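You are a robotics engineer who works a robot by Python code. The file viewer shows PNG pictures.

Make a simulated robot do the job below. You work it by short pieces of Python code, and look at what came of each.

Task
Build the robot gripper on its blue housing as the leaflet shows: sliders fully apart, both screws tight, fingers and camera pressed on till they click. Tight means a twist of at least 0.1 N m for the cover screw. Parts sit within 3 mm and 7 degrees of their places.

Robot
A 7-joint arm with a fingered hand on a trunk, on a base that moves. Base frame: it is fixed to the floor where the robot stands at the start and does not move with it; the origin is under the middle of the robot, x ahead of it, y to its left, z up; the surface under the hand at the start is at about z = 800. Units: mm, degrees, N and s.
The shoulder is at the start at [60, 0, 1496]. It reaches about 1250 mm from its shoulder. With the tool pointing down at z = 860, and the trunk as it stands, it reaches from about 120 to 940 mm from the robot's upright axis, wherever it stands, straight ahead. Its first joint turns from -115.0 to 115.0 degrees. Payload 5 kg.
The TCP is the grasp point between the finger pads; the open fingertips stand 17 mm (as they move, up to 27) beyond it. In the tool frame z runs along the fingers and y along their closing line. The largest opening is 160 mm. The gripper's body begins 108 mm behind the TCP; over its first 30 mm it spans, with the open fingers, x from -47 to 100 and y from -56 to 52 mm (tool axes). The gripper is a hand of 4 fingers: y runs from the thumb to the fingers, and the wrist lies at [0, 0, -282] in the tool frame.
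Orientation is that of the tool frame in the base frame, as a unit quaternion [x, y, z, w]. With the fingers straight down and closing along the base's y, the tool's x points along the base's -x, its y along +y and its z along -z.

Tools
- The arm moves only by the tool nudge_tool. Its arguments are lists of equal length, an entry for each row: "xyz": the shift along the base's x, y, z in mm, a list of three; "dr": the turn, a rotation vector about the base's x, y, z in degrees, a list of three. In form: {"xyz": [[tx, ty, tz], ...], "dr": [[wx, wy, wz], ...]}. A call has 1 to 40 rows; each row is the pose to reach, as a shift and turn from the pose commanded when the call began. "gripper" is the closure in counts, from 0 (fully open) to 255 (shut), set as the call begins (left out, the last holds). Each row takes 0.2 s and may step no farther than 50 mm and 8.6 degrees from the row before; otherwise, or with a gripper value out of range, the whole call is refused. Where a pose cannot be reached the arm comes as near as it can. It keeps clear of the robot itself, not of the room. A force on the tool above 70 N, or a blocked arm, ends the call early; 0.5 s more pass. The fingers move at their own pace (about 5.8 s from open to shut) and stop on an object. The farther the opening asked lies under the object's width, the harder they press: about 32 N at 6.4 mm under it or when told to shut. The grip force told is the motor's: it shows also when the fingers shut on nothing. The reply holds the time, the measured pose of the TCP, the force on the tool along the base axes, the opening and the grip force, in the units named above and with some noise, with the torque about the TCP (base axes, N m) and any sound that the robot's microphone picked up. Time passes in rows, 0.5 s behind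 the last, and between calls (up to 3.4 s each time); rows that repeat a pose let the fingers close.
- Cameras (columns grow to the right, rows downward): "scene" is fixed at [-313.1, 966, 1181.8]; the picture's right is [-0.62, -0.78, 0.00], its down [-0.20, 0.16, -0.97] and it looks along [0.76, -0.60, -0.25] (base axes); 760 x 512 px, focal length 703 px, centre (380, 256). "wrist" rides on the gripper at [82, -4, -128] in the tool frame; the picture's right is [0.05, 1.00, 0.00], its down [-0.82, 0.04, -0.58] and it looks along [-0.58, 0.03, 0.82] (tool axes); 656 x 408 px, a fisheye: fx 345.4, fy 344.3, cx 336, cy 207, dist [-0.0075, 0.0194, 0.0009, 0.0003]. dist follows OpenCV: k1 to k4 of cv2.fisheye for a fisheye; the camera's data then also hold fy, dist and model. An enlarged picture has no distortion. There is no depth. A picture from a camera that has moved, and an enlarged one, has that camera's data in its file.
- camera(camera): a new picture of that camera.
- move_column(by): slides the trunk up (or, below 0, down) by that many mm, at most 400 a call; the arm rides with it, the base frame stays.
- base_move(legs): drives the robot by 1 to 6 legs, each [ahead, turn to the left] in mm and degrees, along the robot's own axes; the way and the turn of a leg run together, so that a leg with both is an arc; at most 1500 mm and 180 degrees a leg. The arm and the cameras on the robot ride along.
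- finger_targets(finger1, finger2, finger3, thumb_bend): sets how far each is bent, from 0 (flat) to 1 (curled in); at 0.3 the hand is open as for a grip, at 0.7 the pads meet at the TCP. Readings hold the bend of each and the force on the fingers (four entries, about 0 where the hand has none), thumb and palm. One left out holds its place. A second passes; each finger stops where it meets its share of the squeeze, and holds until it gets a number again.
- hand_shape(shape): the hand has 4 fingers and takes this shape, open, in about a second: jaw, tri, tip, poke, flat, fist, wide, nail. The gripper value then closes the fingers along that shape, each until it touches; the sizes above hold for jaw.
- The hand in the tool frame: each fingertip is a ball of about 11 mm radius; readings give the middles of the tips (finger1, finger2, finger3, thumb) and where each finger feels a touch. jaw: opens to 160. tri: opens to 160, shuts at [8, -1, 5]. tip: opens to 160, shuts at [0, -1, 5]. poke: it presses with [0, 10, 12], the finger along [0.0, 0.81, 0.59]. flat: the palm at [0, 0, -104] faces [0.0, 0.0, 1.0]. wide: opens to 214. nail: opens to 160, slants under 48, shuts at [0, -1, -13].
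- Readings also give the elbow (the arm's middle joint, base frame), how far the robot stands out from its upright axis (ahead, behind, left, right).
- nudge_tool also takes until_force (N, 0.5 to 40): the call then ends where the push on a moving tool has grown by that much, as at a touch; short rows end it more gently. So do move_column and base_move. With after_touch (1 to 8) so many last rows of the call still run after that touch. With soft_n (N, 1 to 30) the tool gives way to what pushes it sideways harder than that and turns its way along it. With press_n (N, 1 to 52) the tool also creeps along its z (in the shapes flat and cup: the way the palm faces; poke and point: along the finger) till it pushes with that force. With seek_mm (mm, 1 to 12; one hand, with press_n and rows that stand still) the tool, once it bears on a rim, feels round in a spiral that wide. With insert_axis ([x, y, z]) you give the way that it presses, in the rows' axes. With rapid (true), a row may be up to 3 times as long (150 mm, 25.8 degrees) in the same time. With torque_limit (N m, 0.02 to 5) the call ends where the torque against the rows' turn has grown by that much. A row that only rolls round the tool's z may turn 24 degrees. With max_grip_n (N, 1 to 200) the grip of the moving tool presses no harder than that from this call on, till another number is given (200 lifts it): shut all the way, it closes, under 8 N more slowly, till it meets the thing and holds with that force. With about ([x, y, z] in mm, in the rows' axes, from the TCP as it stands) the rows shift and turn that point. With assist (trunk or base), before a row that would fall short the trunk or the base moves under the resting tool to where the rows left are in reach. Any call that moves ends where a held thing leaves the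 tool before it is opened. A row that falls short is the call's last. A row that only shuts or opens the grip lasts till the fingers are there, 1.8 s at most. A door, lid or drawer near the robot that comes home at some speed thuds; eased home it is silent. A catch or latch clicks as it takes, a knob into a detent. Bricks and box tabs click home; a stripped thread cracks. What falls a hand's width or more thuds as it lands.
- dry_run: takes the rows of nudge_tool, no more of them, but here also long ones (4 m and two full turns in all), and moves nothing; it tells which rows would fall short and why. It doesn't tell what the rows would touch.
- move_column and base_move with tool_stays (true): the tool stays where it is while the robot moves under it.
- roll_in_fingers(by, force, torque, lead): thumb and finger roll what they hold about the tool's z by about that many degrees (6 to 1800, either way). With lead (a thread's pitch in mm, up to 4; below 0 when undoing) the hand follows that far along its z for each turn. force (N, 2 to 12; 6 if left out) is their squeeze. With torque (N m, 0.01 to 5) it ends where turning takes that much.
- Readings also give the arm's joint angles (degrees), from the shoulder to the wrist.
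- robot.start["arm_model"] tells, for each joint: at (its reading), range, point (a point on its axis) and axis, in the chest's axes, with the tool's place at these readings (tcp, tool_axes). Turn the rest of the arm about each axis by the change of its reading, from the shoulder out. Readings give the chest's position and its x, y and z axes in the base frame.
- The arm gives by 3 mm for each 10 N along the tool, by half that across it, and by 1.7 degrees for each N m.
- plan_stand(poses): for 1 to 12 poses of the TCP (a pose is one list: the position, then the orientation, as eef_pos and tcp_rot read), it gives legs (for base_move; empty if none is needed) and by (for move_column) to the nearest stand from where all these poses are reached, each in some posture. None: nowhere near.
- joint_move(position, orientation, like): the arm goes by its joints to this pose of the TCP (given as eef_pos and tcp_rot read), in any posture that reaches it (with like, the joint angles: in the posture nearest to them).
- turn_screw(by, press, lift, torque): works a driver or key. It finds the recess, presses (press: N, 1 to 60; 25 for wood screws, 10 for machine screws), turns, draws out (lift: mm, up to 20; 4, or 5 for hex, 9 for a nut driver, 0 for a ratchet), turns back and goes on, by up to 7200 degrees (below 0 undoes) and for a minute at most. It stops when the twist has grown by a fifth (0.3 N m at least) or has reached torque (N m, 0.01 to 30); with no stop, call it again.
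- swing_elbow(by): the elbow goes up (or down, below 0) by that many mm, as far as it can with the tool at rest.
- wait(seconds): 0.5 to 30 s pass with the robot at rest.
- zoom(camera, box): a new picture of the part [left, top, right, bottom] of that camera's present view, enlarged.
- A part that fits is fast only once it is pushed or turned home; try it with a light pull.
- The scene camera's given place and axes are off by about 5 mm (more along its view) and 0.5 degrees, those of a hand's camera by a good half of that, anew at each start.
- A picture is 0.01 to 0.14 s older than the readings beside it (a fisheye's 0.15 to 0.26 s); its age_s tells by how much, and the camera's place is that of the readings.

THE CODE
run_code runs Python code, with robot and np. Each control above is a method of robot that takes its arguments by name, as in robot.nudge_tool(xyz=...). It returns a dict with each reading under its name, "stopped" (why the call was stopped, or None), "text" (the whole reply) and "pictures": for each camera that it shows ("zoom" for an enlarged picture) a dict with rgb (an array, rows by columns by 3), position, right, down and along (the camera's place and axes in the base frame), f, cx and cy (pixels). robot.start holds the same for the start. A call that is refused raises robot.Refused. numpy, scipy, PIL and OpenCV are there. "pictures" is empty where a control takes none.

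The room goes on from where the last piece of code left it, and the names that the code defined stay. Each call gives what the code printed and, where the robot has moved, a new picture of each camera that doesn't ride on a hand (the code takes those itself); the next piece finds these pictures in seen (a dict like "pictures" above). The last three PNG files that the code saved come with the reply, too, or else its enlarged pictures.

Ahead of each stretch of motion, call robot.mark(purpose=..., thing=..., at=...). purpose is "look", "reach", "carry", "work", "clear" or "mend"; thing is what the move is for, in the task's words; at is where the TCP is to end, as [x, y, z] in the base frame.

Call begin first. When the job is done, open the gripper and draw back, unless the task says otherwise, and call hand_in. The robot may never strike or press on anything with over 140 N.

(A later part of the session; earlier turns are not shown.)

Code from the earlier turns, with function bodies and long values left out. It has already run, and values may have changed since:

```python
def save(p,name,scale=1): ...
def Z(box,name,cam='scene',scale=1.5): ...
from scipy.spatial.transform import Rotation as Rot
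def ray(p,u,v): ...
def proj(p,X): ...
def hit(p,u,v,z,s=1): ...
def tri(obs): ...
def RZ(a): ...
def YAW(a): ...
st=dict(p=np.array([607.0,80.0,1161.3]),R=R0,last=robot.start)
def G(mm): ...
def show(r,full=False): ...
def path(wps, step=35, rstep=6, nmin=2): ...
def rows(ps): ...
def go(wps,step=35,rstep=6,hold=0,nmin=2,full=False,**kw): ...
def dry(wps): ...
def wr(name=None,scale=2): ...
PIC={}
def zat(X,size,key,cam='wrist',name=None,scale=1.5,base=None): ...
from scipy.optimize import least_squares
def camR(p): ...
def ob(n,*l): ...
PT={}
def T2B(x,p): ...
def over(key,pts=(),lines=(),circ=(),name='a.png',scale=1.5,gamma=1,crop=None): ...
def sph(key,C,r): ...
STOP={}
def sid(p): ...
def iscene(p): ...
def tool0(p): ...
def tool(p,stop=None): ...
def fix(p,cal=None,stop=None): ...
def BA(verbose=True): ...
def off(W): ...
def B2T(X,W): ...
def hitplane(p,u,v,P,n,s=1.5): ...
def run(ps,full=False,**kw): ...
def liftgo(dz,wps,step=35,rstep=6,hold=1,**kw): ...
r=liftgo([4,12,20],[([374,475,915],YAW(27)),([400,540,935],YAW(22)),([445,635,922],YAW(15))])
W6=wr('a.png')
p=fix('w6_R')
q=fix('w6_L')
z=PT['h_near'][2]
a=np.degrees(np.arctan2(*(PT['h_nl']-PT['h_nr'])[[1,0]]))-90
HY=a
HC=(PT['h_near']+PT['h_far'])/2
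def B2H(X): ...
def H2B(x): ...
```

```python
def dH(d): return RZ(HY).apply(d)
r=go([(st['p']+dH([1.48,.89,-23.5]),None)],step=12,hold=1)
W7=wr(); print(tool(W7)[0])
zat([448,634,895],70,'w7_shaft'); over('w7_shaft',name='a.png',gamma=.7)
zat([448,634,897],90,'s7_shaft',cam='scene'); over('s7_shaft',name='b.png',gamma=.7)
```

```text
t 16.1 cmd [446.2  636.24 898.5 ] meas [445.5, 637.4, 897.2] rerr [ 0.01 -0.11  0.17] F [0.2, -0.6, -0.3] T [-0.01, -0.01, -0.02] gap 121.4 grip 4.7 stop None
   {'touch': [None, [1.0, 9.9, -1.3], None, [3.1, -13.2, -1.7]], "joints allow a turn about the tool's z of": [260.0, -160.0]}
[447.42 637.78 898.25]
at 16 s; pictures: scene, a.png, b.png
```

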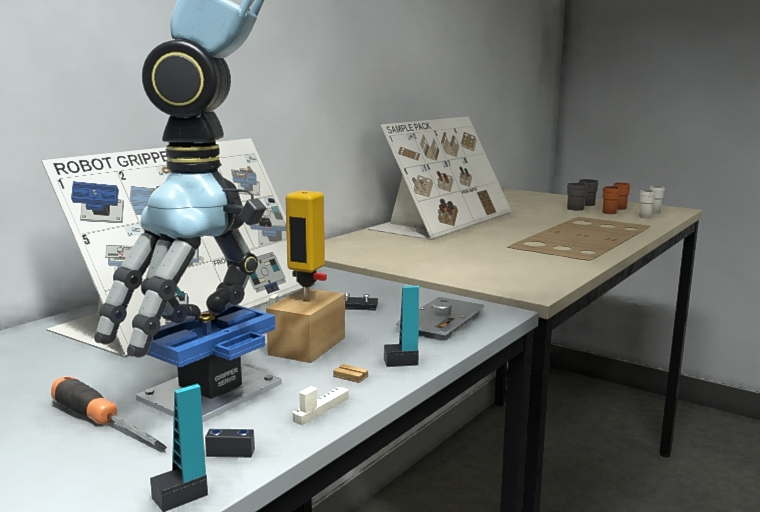

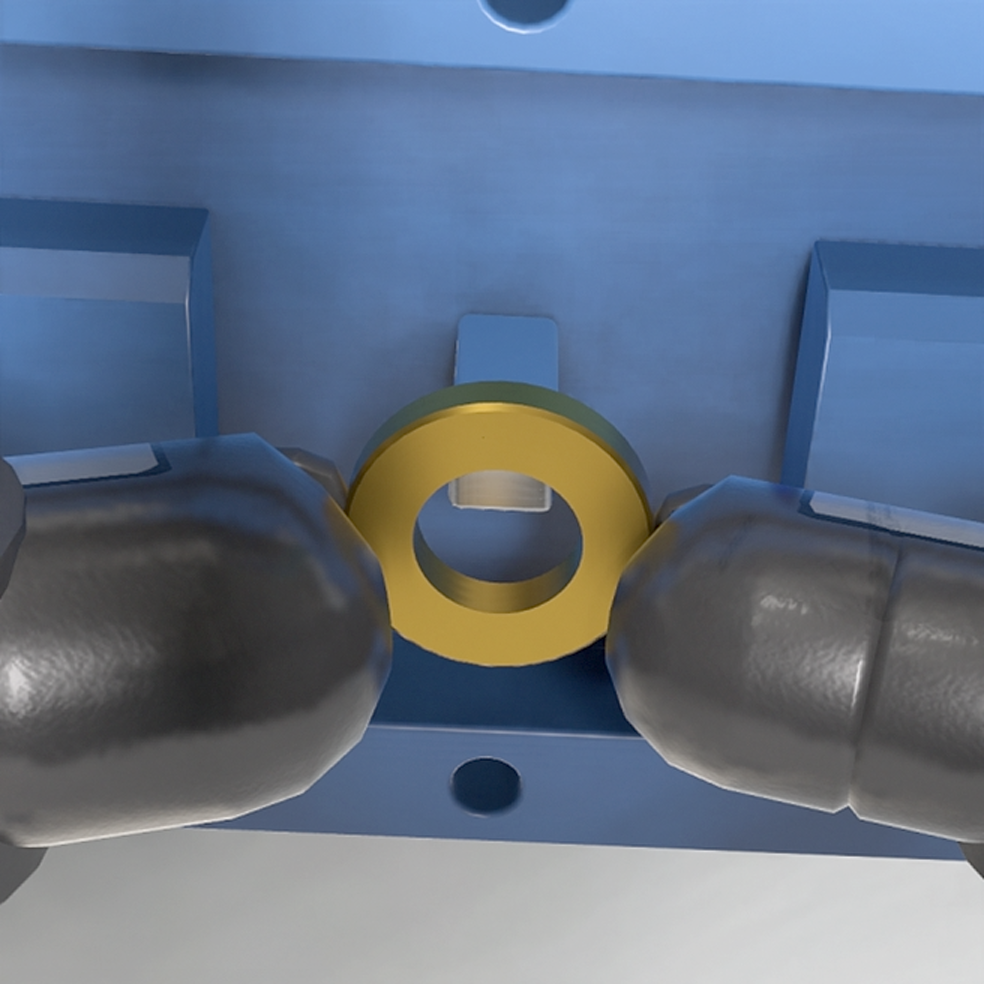

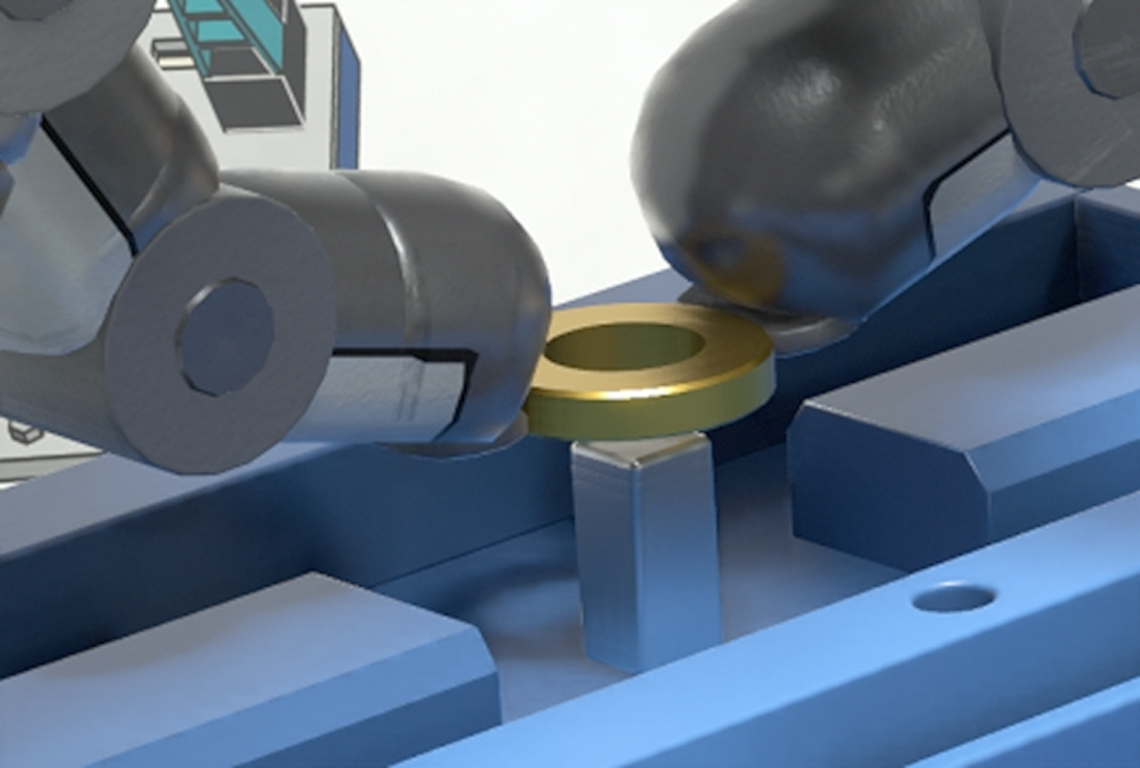

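```python
def reloc(key,l,s=1.5,verbose=True):
    # l: list of (X,u,v) or (key,X,u,v); solves this stop's pose error
    k0=sid(PIC[key]); l=[(key,)+tuple(e) if len(e)==3 else e for e in l]
    def res(x):
        out=[]
        for k,X,u,v in l:
            X=PT[X] if isinstance(X,str) else X
            o,d=ray(fix(k,stop={k0:x}),u/s,v/s); w=X-o; out.append((w-d*(w@d))/.15)
        return np.r_[np.concatenate(out),x/np.array([1,1,1,.1,.1,.1])]
    q=least_squares(res,np.zeros(6)); STOP[k0]=q.x
    if verbose: print('reloc',q.x,'res',np.linalg.norm(q.fun[:-6].reshape(-1,3),axis=1)*.15,'tool',tool(key)[0],'cmd-tool',st['p']-tool(key)[0])
reloc('w7_shaft',[('h_far',486,787),('blkR_n',188,305),('blkR_c',191,257),('blkL_n',824,337),('sh_bl',557,319),(H2B([3.9,3.9,4.8]),551,513)])
X,e=tri([(fix('w7_shaft'),498,543,1.5),(fix('s7_shaft'),624,346,1.5)]); print(B2H(X),e,B2T(X,W7))
print(B2H(T2B([.86,-1.58,-2.95],W7)))
print(proj(fix('s7_shaft'),[H2B([0,0,3]),H2B([0,0,12]),PT['h_near']])*1.5)
```

```text
reloc [ 0.54 -1.47  2.48  0.   -0.03 -0.03] res [0.12 0.1  0.1  0.3  0.13 0.16] tool [447.96 636.3  900.73] cmd-tool [-1.76 -0.06 -2.23]
[ 1.71 -0.13 12.2 ] [0.25, 0.25] [-0.43 -1.77 -0.42]
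[ 0.4   0.06 14.72]
[[641.49 461.82]
 [634.33 352.02]
 [953.92 596.46]]
at 16 s; pictures: none, as the robot has not moved
```

```python
def reloc(key,l,held=(),s=1.5,verbose=True):
    k0=sid(PIC[key]); l=[(key,)+tuple(e) if len(e)==3 else e for e in l]
    def res(x):
        out=[]
        for k,X,u,v in l:
            X=PT[X] if isinstance(X,str) else X
            o,d=ray(fix(k,stop={k0:x}),u/s,v/s); w=X-o; out.append((w-d*(w@d))/.15)
        t,R=tool(key,{k0:x})
        for k,xt,u,v in held:
            o,d=ray(fix(k),u/s,v/s); w=t+R.apply(xt)-o; out.append((w-d*(w@d))/.15)
        return np.r_[np.concatenate(out),x/np.array([1,1,1,.1,.1,.1])]
    q=least_squares(res,np.zeros(6)); STOP[k0]=q.x
    if verbose: print('reloc',q.x,'res',np.linalg.norm(q.fun[:-6].reshape(-1,3),axis=1)*.15,'tool',tool(key)[0],'cmd-tool',st['p']-tool(key)[0])
wt=np.array([.86,-1.58,-2.95])
reloc('w7_shaft',[('h_far',486,787),('blkR_n',188,305),('blkR_c',191,257),('blkL_n',826,337),('sh_bl',557,319),(H2B([3.9,3.9,4.8]),551,513)],[('s7_shaft',wt,624,346)])
e=B2H(T2B(wt,W7)); print(e)
p0=st['p']+dH([-e[0]*.85,-e[1],0])
r=run([(p0+[0,0,-z],st['R']) for z in (1,2,3.5,5,6.5,8,8.8)],until_force=2.5)
W8=wr(); print(tool(W8)[0])
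zat([448,634,895],70,'w8_shaft'); over('w8_shaft',name='a.png',gamma=.7)
zat([448,634,897],90,'s8_shaft',cam='scene'); over('s8_shaft',name='b.png',gamma=.7)
```

```text
reloc [ 1.59 -1.25  0.43  0.03 -0.11 -0.01] res [0.53 0.34 0.2  0.55 0.05 0.27 0.51] tool [449.01 636.52 898.68] cmd-tool [-2.81 -0.28 -0.18]
[ 1.47 -0.01 12.67]
t 18.0 cmd [444.99 635.92 889.7 ] meas [445.0, 635.3, 889.8] rerr [ 0.01 -0.11  0.17] F [-0.1, 0.4, -0.5] T [-0.02, 0.0, 0.01] gap 121.5 grip 5.4 stop None
   {'touch': [None, [1.2, 9.7, -1.7], None, [2.9, -13.3, -2.0]], "joints allow a turn about the tool's z of": [260.0, -160.0]}
[446.52 636.63 889.8 ]
at 18 s; pictures: scene, a.png, b.png
```

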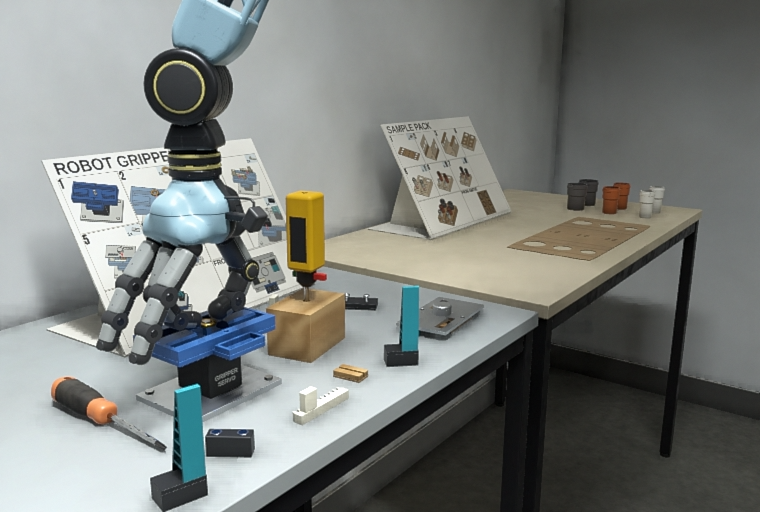

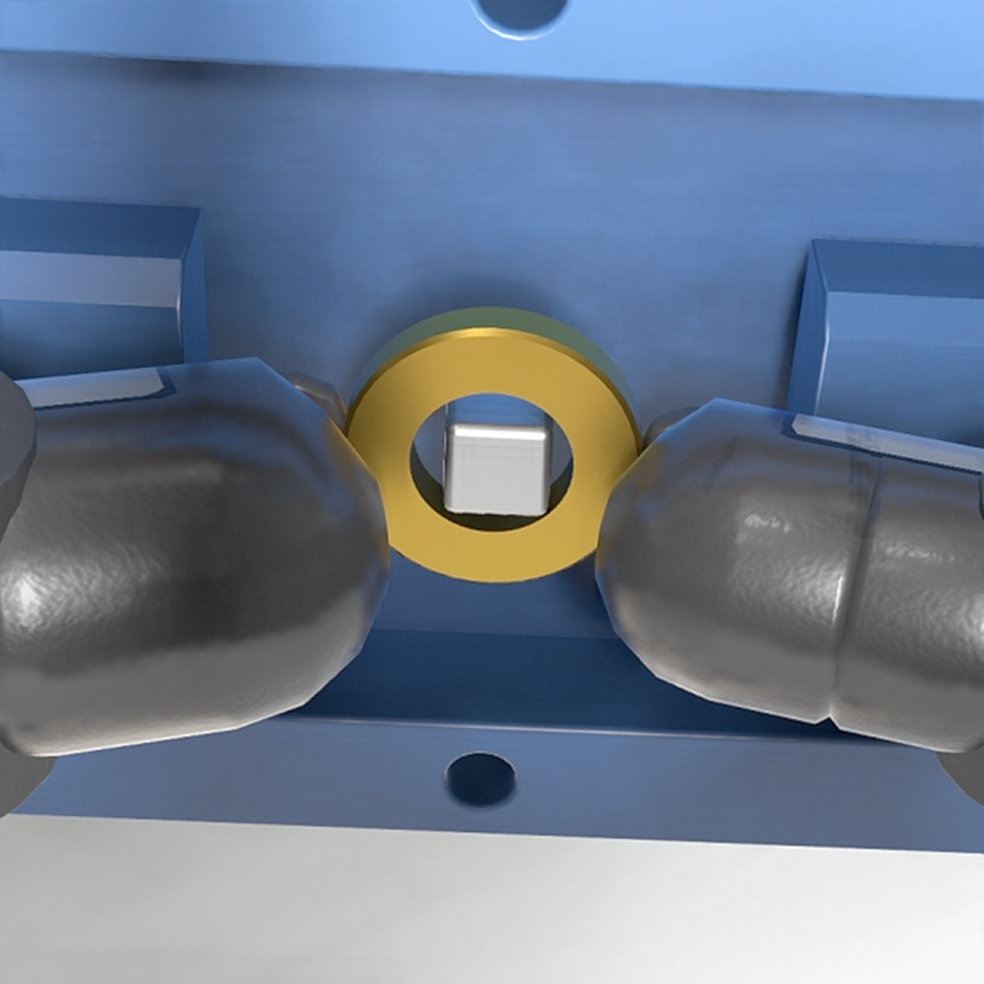

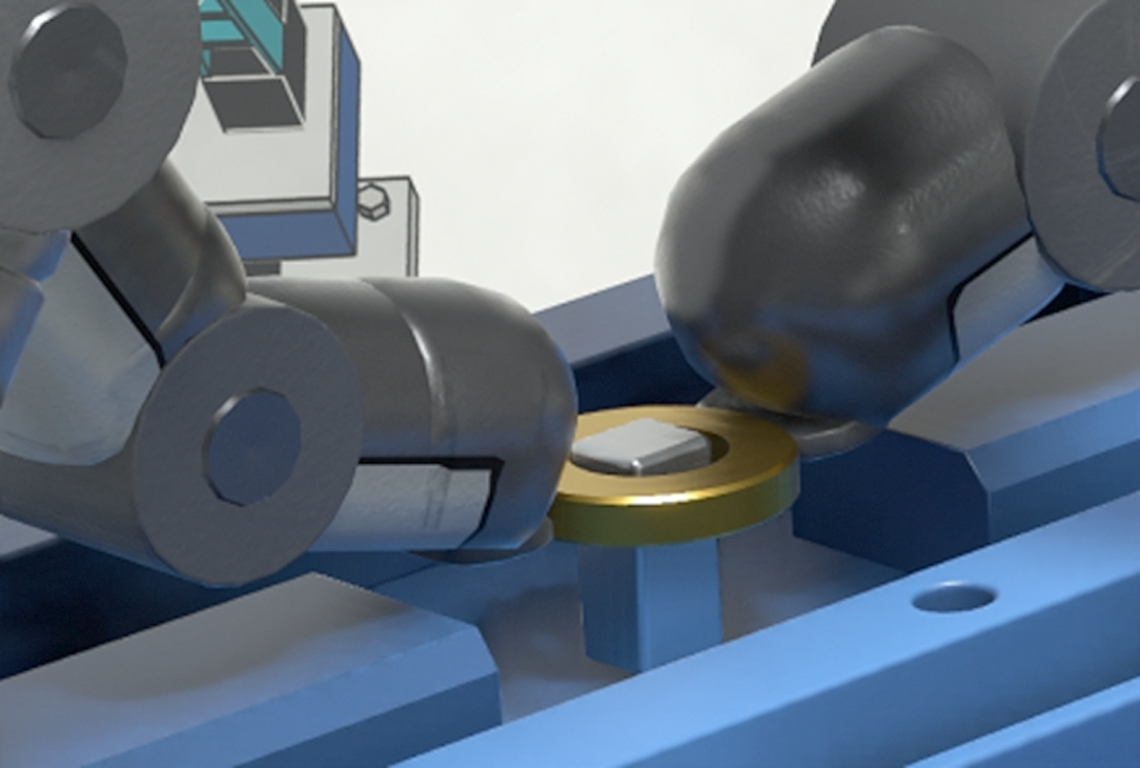

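```python
robot.mark(purpose='clear',thing='washer',at=[445,636,930])
r=run([(st['p'].copy(),st['R'])],gripper=G(28),full=True)
zat([448,634,885],70,'w9_shaft'); over('w9_shaft',name='a.png',gamma=.7)
zat([448,634,890],90,'s9_shaft',cam='scene'); over('s9_shaft',name='b.png',gamma=.7)
```

```text
t 19.5 cmd [444.99 635.92 889.7 ] meas [445.2, 635.5, 889.8] rerr [ 0.01 -0.11  0.17] F [0.2, 0.2, 0.3] T [0.04, 0.0, 0.0] gap 27.6 grip 0.1 stop None
   {'mean force': [-0.13, 0.28, 0.02], "joints allow a turn about the tool's z of": [260.0, -160.0]}
time: 19.5
eef_pos: [445.2, 635.5, 889.8]
tcp_rot: [-0.132, 0.991, 0.0, 0.001]
wrist_force: [0.2, 0.2, 0.3]
mean force: [-0.13, 0.28, 0.02]
torque: [0.04, 0.0, 0.0]
finger_gap: 27.6
grasp_force: 0.1
shape: nail
bend: [0.01, 0.68, 0.02, 0.53]
finger forces: [0.1, 0.0, 0.1, 0.0, 0.0, 0.0]
fingertips: [[30.2, 124.9, -15.4], [-0.3, 24.7, -11.9], [-30.3, 123.6, -14.0], [0.0, -26.2, -14.3]]
joint angles: [-62.7, 77.5, -5.9, 75.9, 12.5, 27.0, -54.8]
elbow: [290.8, 440.3, 1562.8]
joints allow a turn about the tool's z of: [260.0, -160.0]
trunk travel left (down, up): [-851.0, 139.0]
robot x, y, heading: [0.7, -1.3, -0.1]
stands out: [512.0, 310.0, 781.0, 350.0]
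chest position: [-0.0, -0.9, 1496.0]
chest axes: [[1.0, 0.0, -0.0001], [0.0, 1.0, -0.0004], [0.0001, 0.0004, 1.0]]
at 20 s; pictures: scene, a.png, b.png
```

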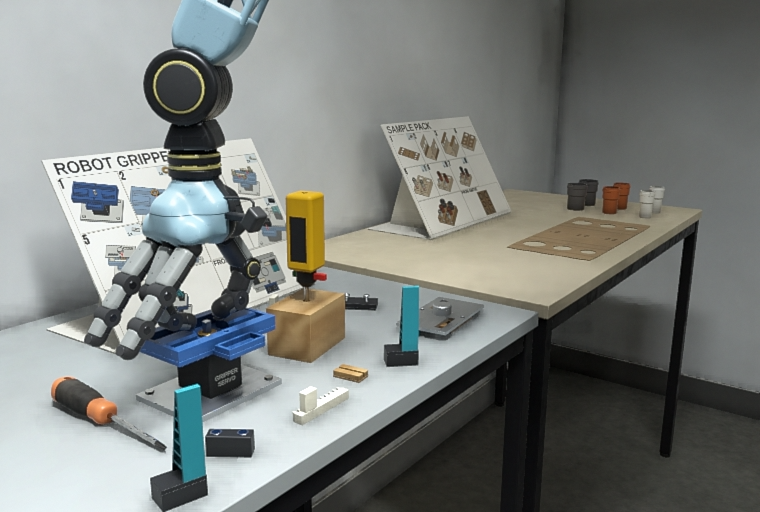

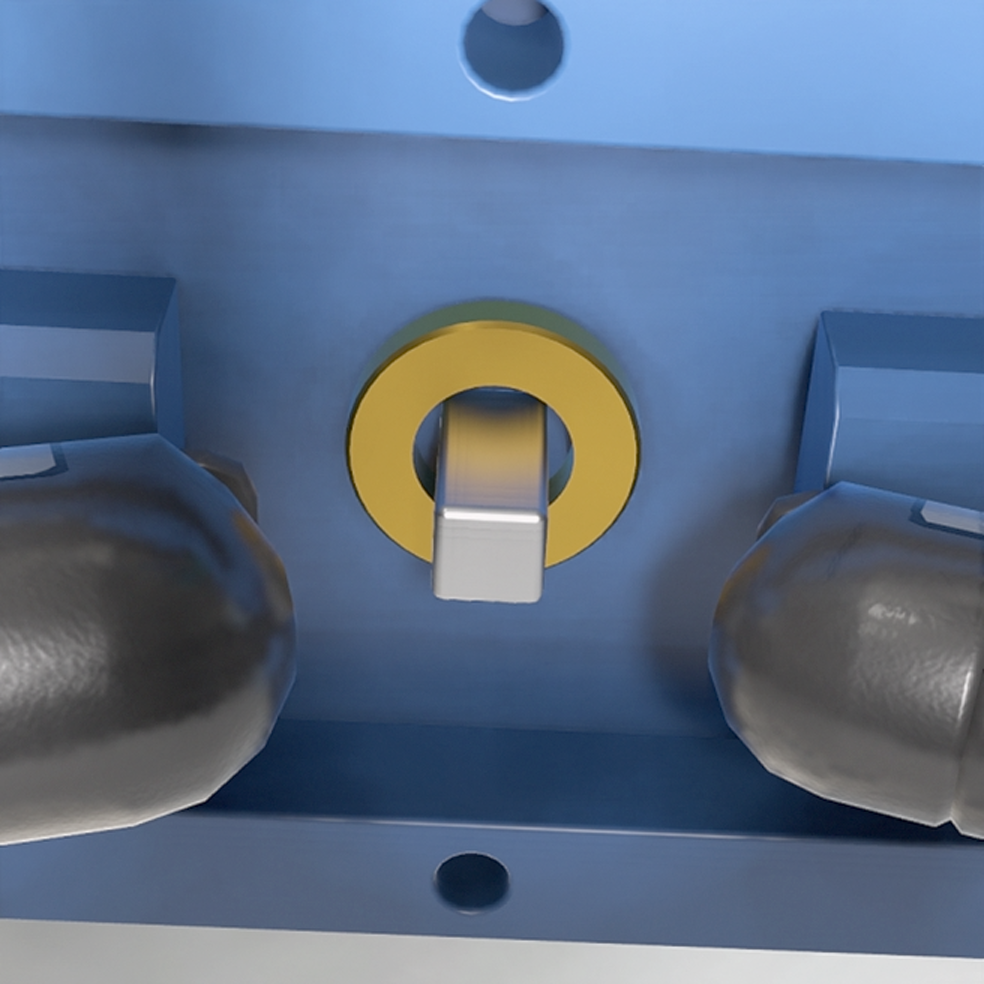

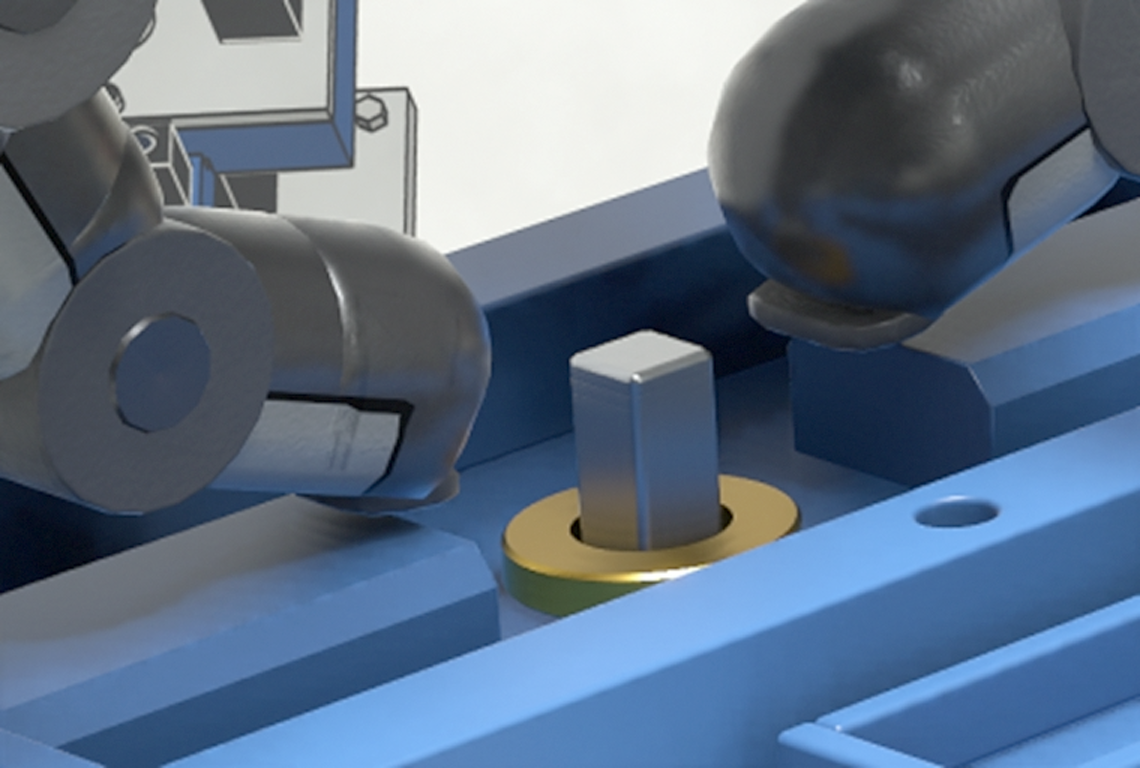

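```python
p=fix('pG')
tb=hit(p,477,386,800,1.5)
for z in (807,808,809): print(z,tb,hit(p,485,413,z,1.5))
tips=[(485,413),(541,419),(580,449),(594,491),(576,533),(429,431),(388,467),(375,514),(389,556),(426,583)]
def circfit(P):
    P=np.array(P)[:,:2]; A=np.c_[2*P,np.ones(len(P))]; s=np.linalg.lstsq(A,(P**2).sum(1),rcond=None)[0]; return s[:2],np.sqrt(s[2]+s[:2]@s[:2])
P=np.array([hit(p,u,v,808,1.5) for u,v in tips]); c,rad=circfit(P); print(c,rad,np.degrees(np.arctan2(*(P[:,:2]-c).T[::-1])))
for z in (824,826,828,830):
    Q=np.array([hit(p,u,v,z,1.5) for u,v in [(514,522),(542,556),(493,586),(465,551)]]); print(z,Q.mean(0),[round(float(np.linalg.norm(Q[i]-Q[i-1])),2) for i in range(4)],[round(float(np.degrees(np.arctan2(*(Q[i]-Q[i-1])[[1,0]]))),1) for i in range(4)],np.linalg.norm(hit(p,444,556,z,1.5)-hit(p,561,546,z,1.5)))
pl=fix('pW'); LR=hit(pl,108,1084,801,2); LL=hit(pl,1013,880,801,2); print('leaf bottom',LR,LL,'foot',hit(p,862,890,800,1.5))
pL=robot.zoom(camera='scene',box=[30,130,310,330])['pictures']['zoom']; PIC['pL']=pL
ax=(LL-LR)/np.linalg.norm(LL-LR)
TR=hitplane(fix('pL'),882,32,LR,ax); TL=hitplane(fix('pL'),78,116,LL,ax); print('top',TR,TL, np.degrees(np.arctan2(ax[1],ax[0])))
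print('gear to leaflet side',(np.r_[c,800]-LR)@ax)
```

```text
807 [831.64 252.29 800.  ] [832.18 252.1  807.  ]
808 [831.64 252.29 800.  ] [831.54 251.74 808.  ]
809 [831.64 252.29 800.  ] [830.91 251.38 809.  ]
[848.27 254.95] 17.13071381893866 [-169.14  160.26  129.52  100.04   72.26 -138.92 -109.62  -79.04  -48.78  -19.74]
824 [847.06 254.32 824.  ] [8.67, 8.39, 8.82, 8.6] [132.3, 43.0, -46.3, -138.0] 17.939349107548725
826 [845.68 253.57 826.  ] [8.63, 8.35, 8.78, 8.57] [132.3, 43.0, -46.3, -138.0] 17.86211606489472
828 [844.3  252.81 828.  ] [8.59, 8.32, 8.75, 8.53] [132.3, 43.0, -46.3, -138.0] 17.784883022240738
830 [842.92 252.05 830.  ] [8.55, 8.28, 8.71, 8.49] [132.3, 43.0, -46.3, -138.0] 17.707649979586645
leaf bottom [748.52 282.42 801.  ] [620.14 686.46 801.  ] foot [931.44 341.2  800.  ]
top [ 889.07  327.08 1064.76] [ 752.59  728.54 1066.48] 107.62763609831256
gear to leaflet side -56.39047657745278
at 20 s; pictures: 131_zoom.png
```

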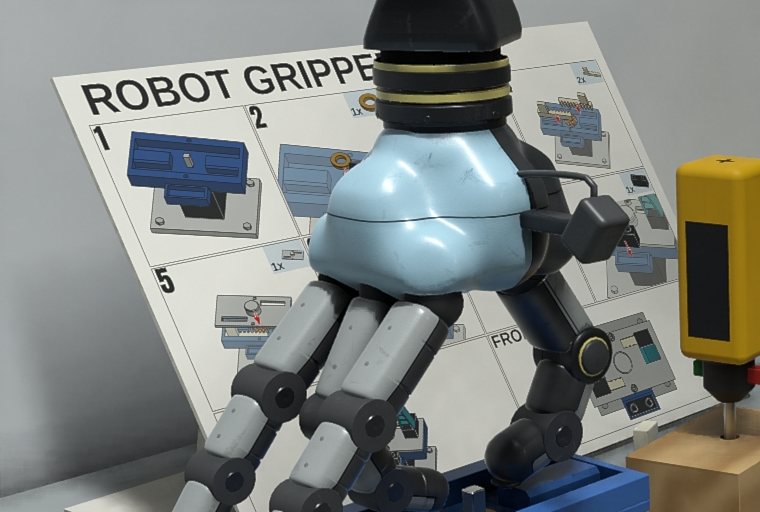

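```python
def YT(a,t): return YAW(a)*Rot.from_euler('y',t,degrees=True)
print(YT(108,-8).apply([0,0,-1]))
for a,t in ((85.5,-10),(100,-8),(108,-8),(115.5,-8),(115.5,-12)):
    print(a,t); dry([([445,636,1000],YAW(15)),([480,560,1090],YAW(30)),([700,260,1090],YT(a-20,t)),([850,225,1000],YT(a,t)),([848,255,812],YT(a,t))])
```

```text
[ 0.04 -0.13  0.99]
85.5 -10
every row is in reach
fingertips at the last pose, as now bent (base frame): [[721.0, 233.0, 821.0], [824.0, 255.0, 823.0], [726.0, 292.0, 831.0], [875.0, 250.0, 825.0]]
100 -8
every row is in reach
fingertips at the last pose, as now bent (base frame): [[730.0, 202.0, 822.0], [824.0, 249.0, 823.0], [721.0, 261.0, 830.0], [875.0, 258.0, 826.0]]
108 -8
every row is in reach
fingertips at the last pose, as now bent (base frame): [[739.0, 186.0, 822.0], [825.0, 246.0, 823.0], [721.0, 243.0, 830.0], [874.0, 261.0, 826.0]]
115.5 -8
every row is in reach
fingertips at the last pose, as now bent (base frame): [[749.0, 172.0, 822.0], [827.0, 243.0, 823.0], [724.0, 226.0, 830.0], [873.0, 265.0, 826.0]]
115.5 -12
would fall short: row 5 (row 5: joint 7 at its end (1 is at the shoulder); short by 21.0 mm and 0.0 degrees; another posture of the arm reaches the last pose; with assist the robot looks for a place from which the rows are in reach)
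fingertips at the last pose, as now bent (base frame): [[749.0, 172.0, 820.0], [827.0, 242.0, 822.0], [724.0, 225.0, 832.0], [873.0, 264.0, 825.0]]
at 20 s; pictures: scene
```

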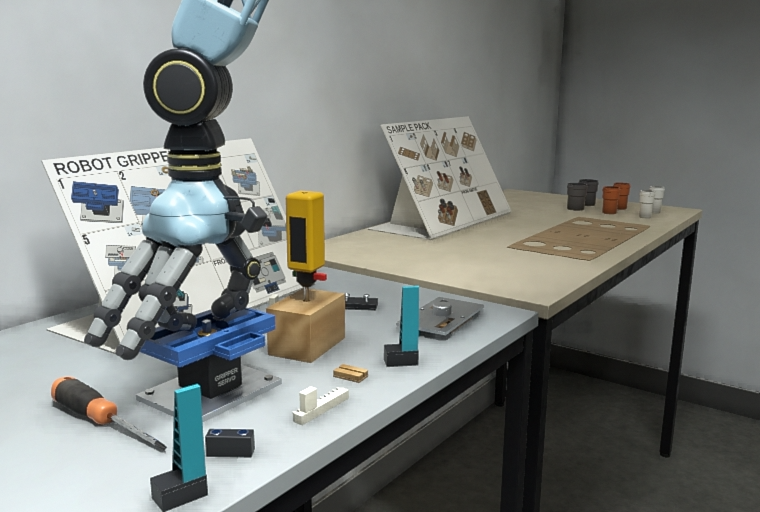

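```python
robot.mark(purpose='reach',thing='gear',at=[848,255,805])
Rg=YT(110,-6)
r=liftgo([8],[([447,630,990],YAW(18)),([490,545,1075],YAW(38)),([620,340,1075],YAW(72)),([790,220,990],YT(102,-5)),(np.array([847,255,805])+Rg.apply([0,0,-70]),Rg)],step=42,rstep=7,gripper=G(40))
print(r['joint angles'],r['elbow'],r['fingertips'])
W10=wr('a.png'); print(tool(W10)[0])
zat([848,255,812],70,'w10_gear'); over('w10_gear',name='b.png',gamma=.7)
```

```text
t 24.9 cmd [849.5  248.12 874.62] meas [848.1, 248.8, 874.1] rerr [-0.15 -0.01 -0.02] F [0.7, -0.2, -0.4] T [0.01, 0.0, -0.02] gap 36.8 grip 0.1 stop None
   {"joints allow a turn about the tool's z of": [360.0, -10.0]}
[-2.2, 90.2, 29.4, 53.6, -35.6, 44.0, -169.7] [558.3, 43.3, 1455.3] [[30.2, 124.9, -15.4], [-0.2, 29.9, -11.2], [-29.7, 124.2, -15.6], [0.4, -32.5, -13.7]]
[848.   250.37 873.39]
at 25 s; pictures: scene, a.png, b.png
```

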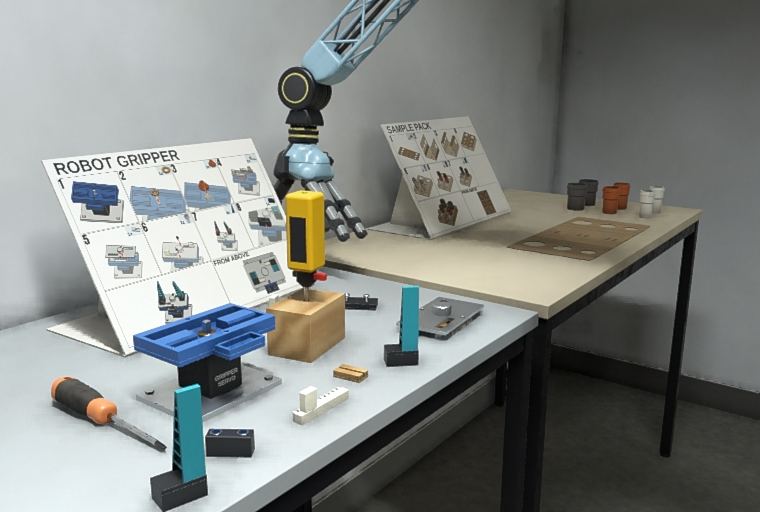

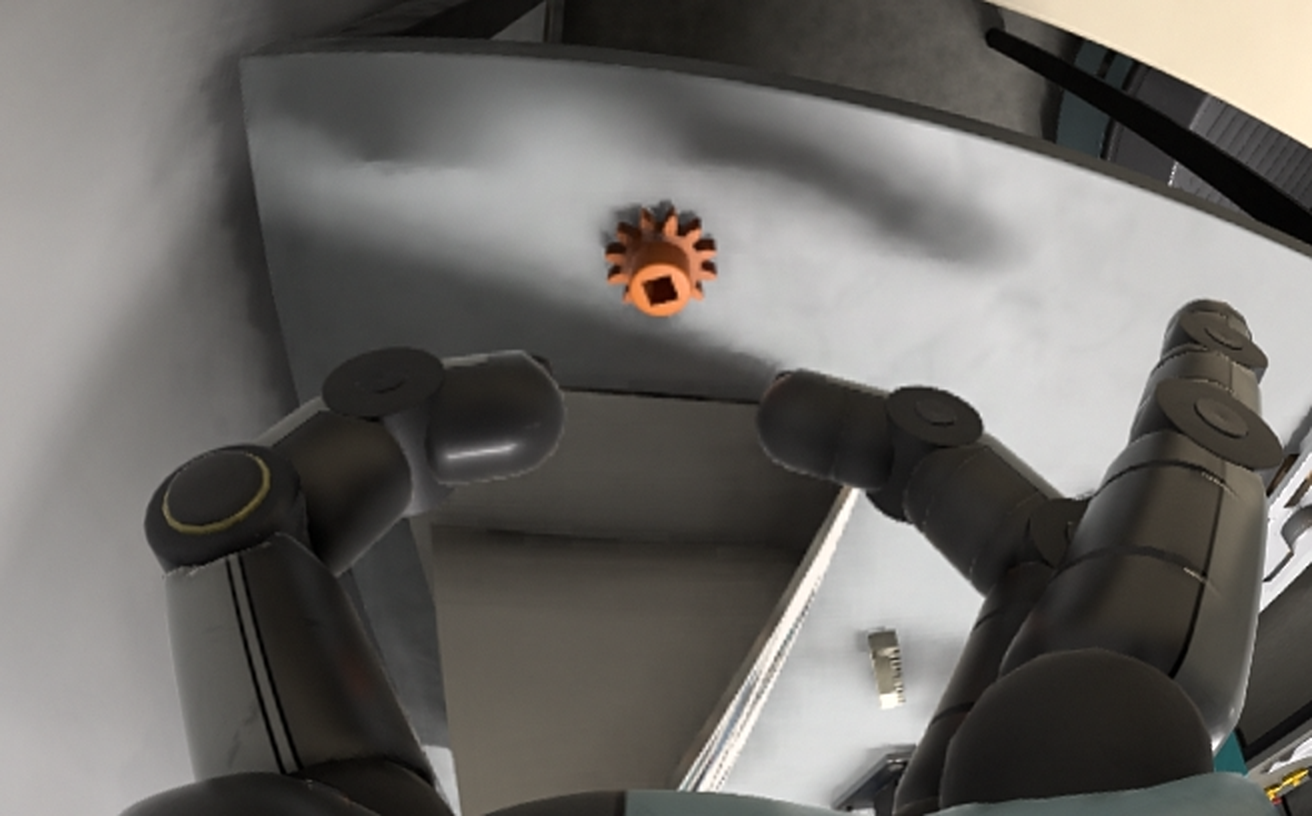

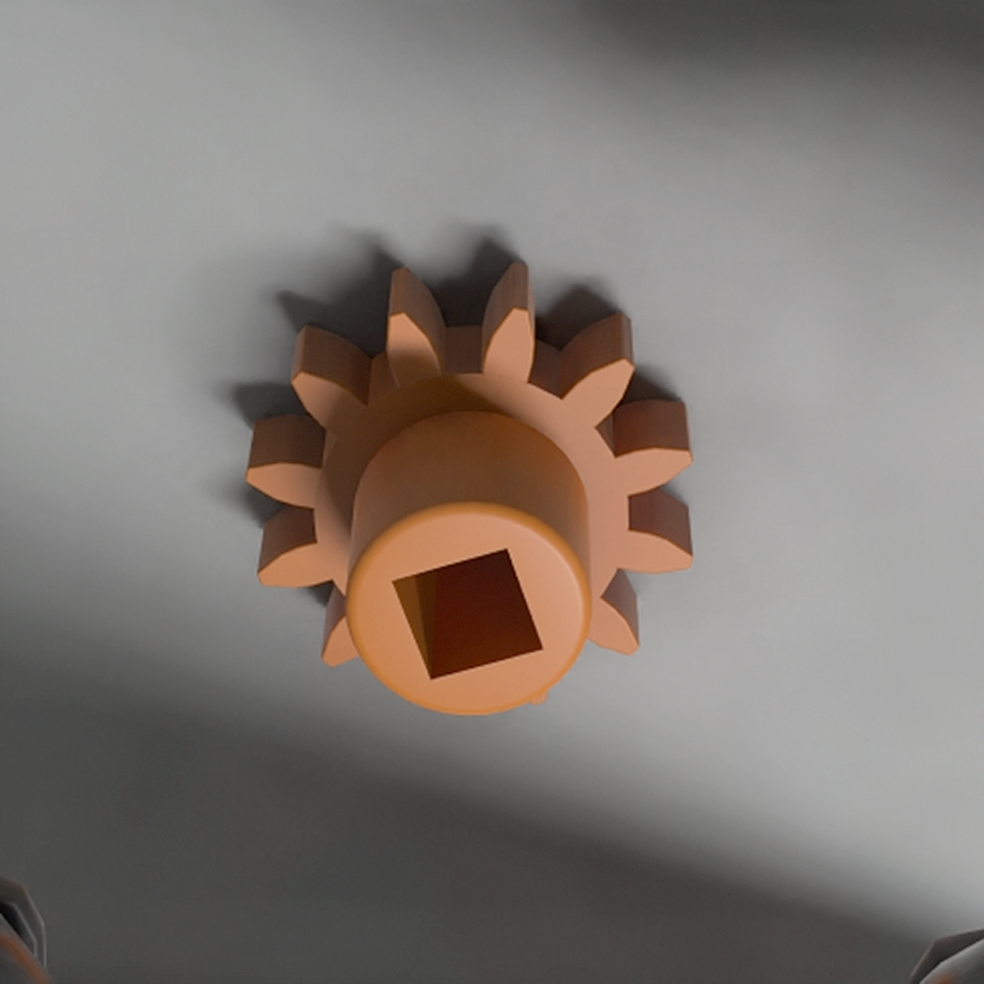

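```python
zat([640,450,815],130,'w10_rackB')
p=fix('w10_gear')
tips=[(519,309),(400,314),(296,378),(249,473),(261,579),(328,663),(635,652),(691,561),(691,455),(630,364)]
print(hit(p,519,263,800.2,1.5),[hit(p,519,309,z,1.5) for z in (807,808,809)])
P=np.array([hit(p,u,v,808.2,1.5) for u,v in tips]); c,rad=circfit(P); print(c,rad,np.degrees(np.arctan2(*(P[:,:2]-c).T[::-1]))%30)
sq=[(392,581),(507,548),(543,648),(431,680)]
for z in (820,822,824):
    Q=np.array([hit(p,u,v,z,1.5) for u,v in sq]); print(z,Q.mean(0),[round(float(np.linalg.norm(Q[i]-Q[i-1])),2) for i in range(4)],[round(float(np.degrees(np.arctan2(*(Q[i]-Q[i-1])[[1,0]])))%90,1) for i in range(4)])
print(tri([(p,468,615,1.5),(fix('pG'),503.5,554,1.5)]))
for a in (112,114,116):
    dry([([847,256,804],YT(a,-6))])
```

```text
[850.33 239.88 800.2 ] [array([850.1 , 240.34, 807.  ]), array([850.27, 239.92, 808.  ]), array([850.45, 239.5 , 809.  ])]
[846.94 256.73] 17.215422791125246 [11.27 10.16 11.24 10.29 10.71 10.82 10.59 11.15 11.25 10.45]
820 [846.51 258.04 820.  ] [8.76, 8.77, 8.69, 8.78] [40.8, 41.1, 40.8, 41.5]
822 [846.93 256.93 822.  ] [8.66, 8.67, 8.59, 8.67] [40.8, 41.1, 40.8, 41.5]
824 [847.34 255.82 824.  ] [8.56, 8.57, 8.49, 8.57] [40.8, 41.1, 40.8, 41.5]
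(array([847.33, 255.  , 824.12]), [0.68, 0.68])
every row is in reach
fingertips at the last pose, as now bent (base frame): [[743.0, 180.0, 815.0], [819.0, 244.0, 815.0], [721.0, 236.0, 822.0], [878.0, 267.0, 818.0]]
every row is in reach
fingertips at the last pose, as now bent (base frame): [[745.0, 176.0, 815.0], [820.0, 243.0, 815.0], [722.0, 231.0, 822.0], [878.0, 268.0, 818.0]]
every row is in reach
fingertips at the last pose, as now bent (base frame): [[748.0, 173.0, 815.0], [820.0, 242.0, 815.0], [723.0, 227.0, 822.0], [877.0, 269.0, 818.0]]
at 25 s; pictures: scene, 144_zoom.png
```

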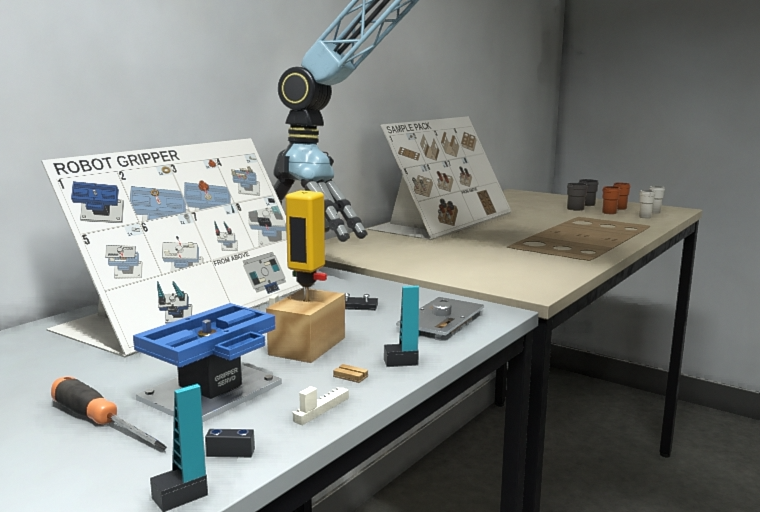

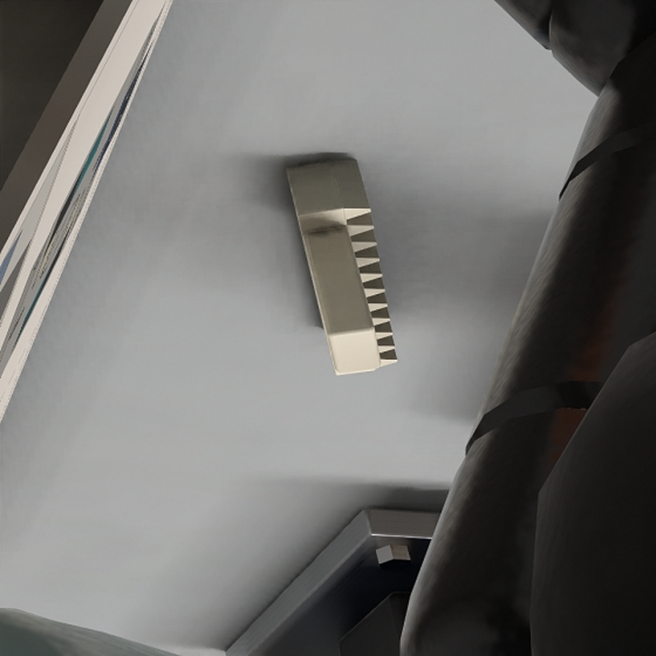

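```python
Rg=YT(115,-7); o=off(W10)
tgt=np.array([846.95,256.8,805.0])-Rg.apply([0.8,-1.5,-1.0])
r=go([(tgt+o,Rg)],step=20,hold=1)
W11=wr(); print(tool(W11)[0],tgt,r['fingertips'])
zat([847,257,810],75,'w11_gear'); over('w11_gear',name='a.png',gamma=.7,pts=[T2B([0.8,-1.5,-1],W11)+[0,0,17]])
```

```text
t 26.4 cmd [846.71 254.75 805.33] meas [847.3, 254.2, 804.5] rerr [-0.15  0.16 -0.04] F [0.4, -0.3, 0.6] T [0.0, -0.01, 0.0] gap 36.8 grip 0.0 stop None
   {"joints allow a turn about the tool's z of": [360.0, 0.0]}
[848.06 255.62 805.75] [845.2 257.  804.1] [[30.2, 124.9, -15.4], [-0.2, 29.9, -11.2], [-29.7, 124.2, -15.6], [0.4, -32.5, -13.7]]
at 26 s; pictures: scene, a.png
```

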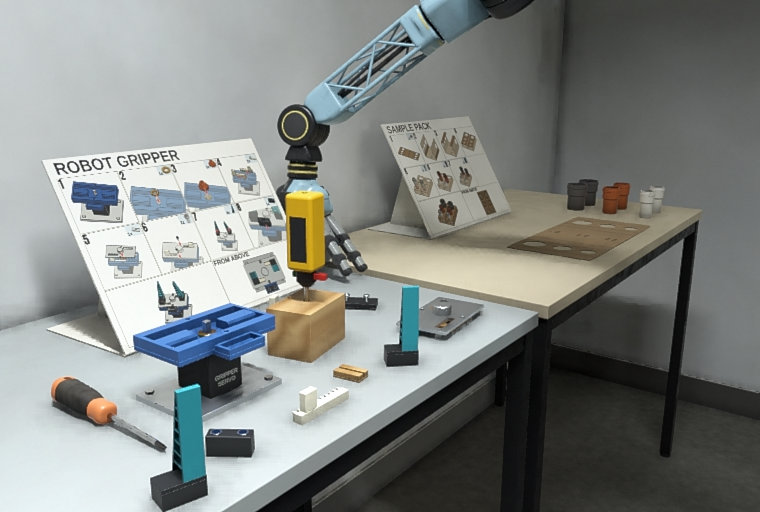

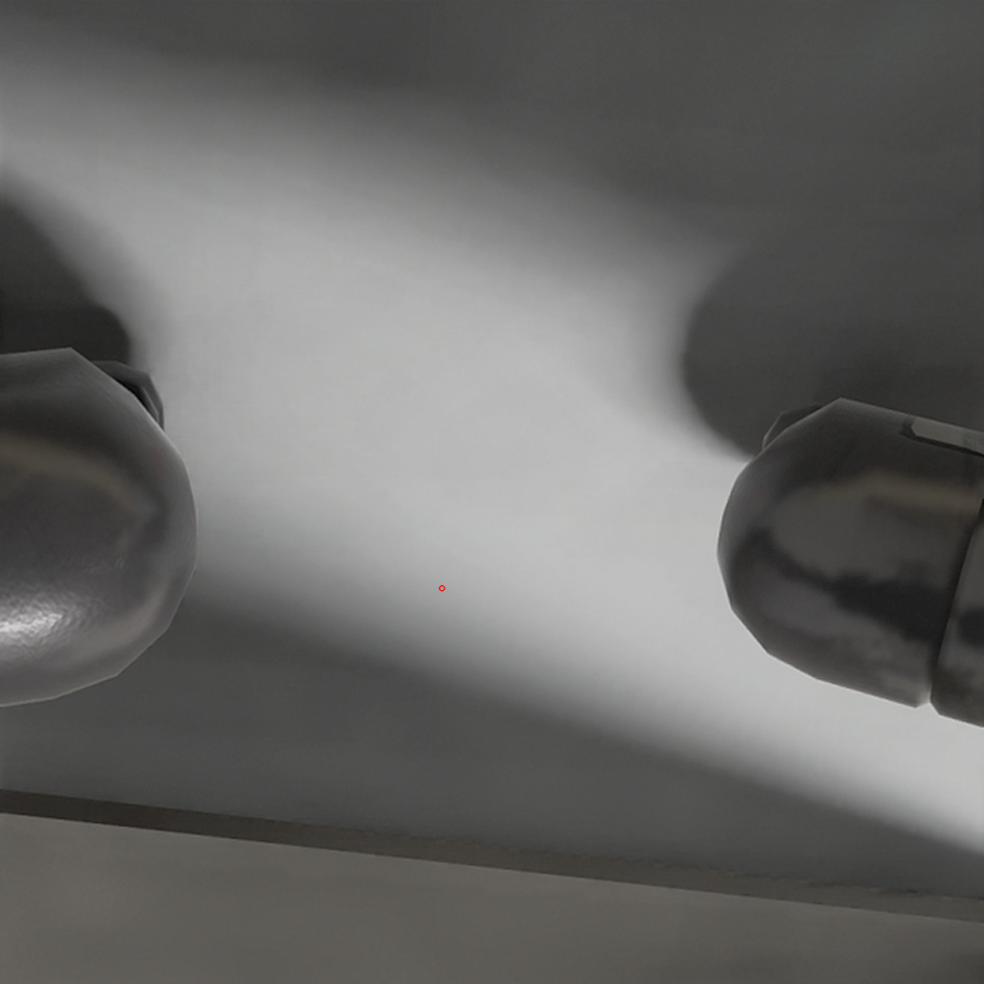

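```python
print(st['last']['text'])
W11=wr('a.png')
Z([230,220,420,348],'b.png');
```

```text
time: 26.4
eef_pos: [847.3, 254.2, 804.5]
tcp_rot: [0.842, -0.537, -0.052, -0.031]
wrist_force: [0.4, -0.3, 0.6]
torque: [0.0, -0.01, 0.0]
finger_gap: 36.8
grasp_force: 0.0
shape: nail
bend: [0.01, 0.65, 0.02, 0.5]
finger forces: [0.0, 0.0, 0.1, 0.0, 0.0, 0.0]
fingertips: [[30.2, 124.9, -15.4], [-0.2, 29.9, -11.2], [-29.7, 124.2, -15.6], [0.4, -32.5, -13.7]]
joint angles: [1.0, 103.8, 48.6, 41.6, -57.5, 51.8, -172.4]
elbow: [538.2, 23.9, 1348.0]
joints allow a turn about the tool's z of: [360.0, 0.0]
trunk travel left (down, up): [-851.0, 139.0]
robot x, y, heading: [0.7, -1.3, -0.1]
stands out: [942.0, 310.0, 422.0, 350.0]
chest position: [0.1, -1.5, 1495.5]
chest axes: [[1.0, 0.0, -0.0001], [0.0, 1.0, 0.0], [0.0001, 0.0, 1.0]]
at 26 s; pictures: a.png, b.png
```

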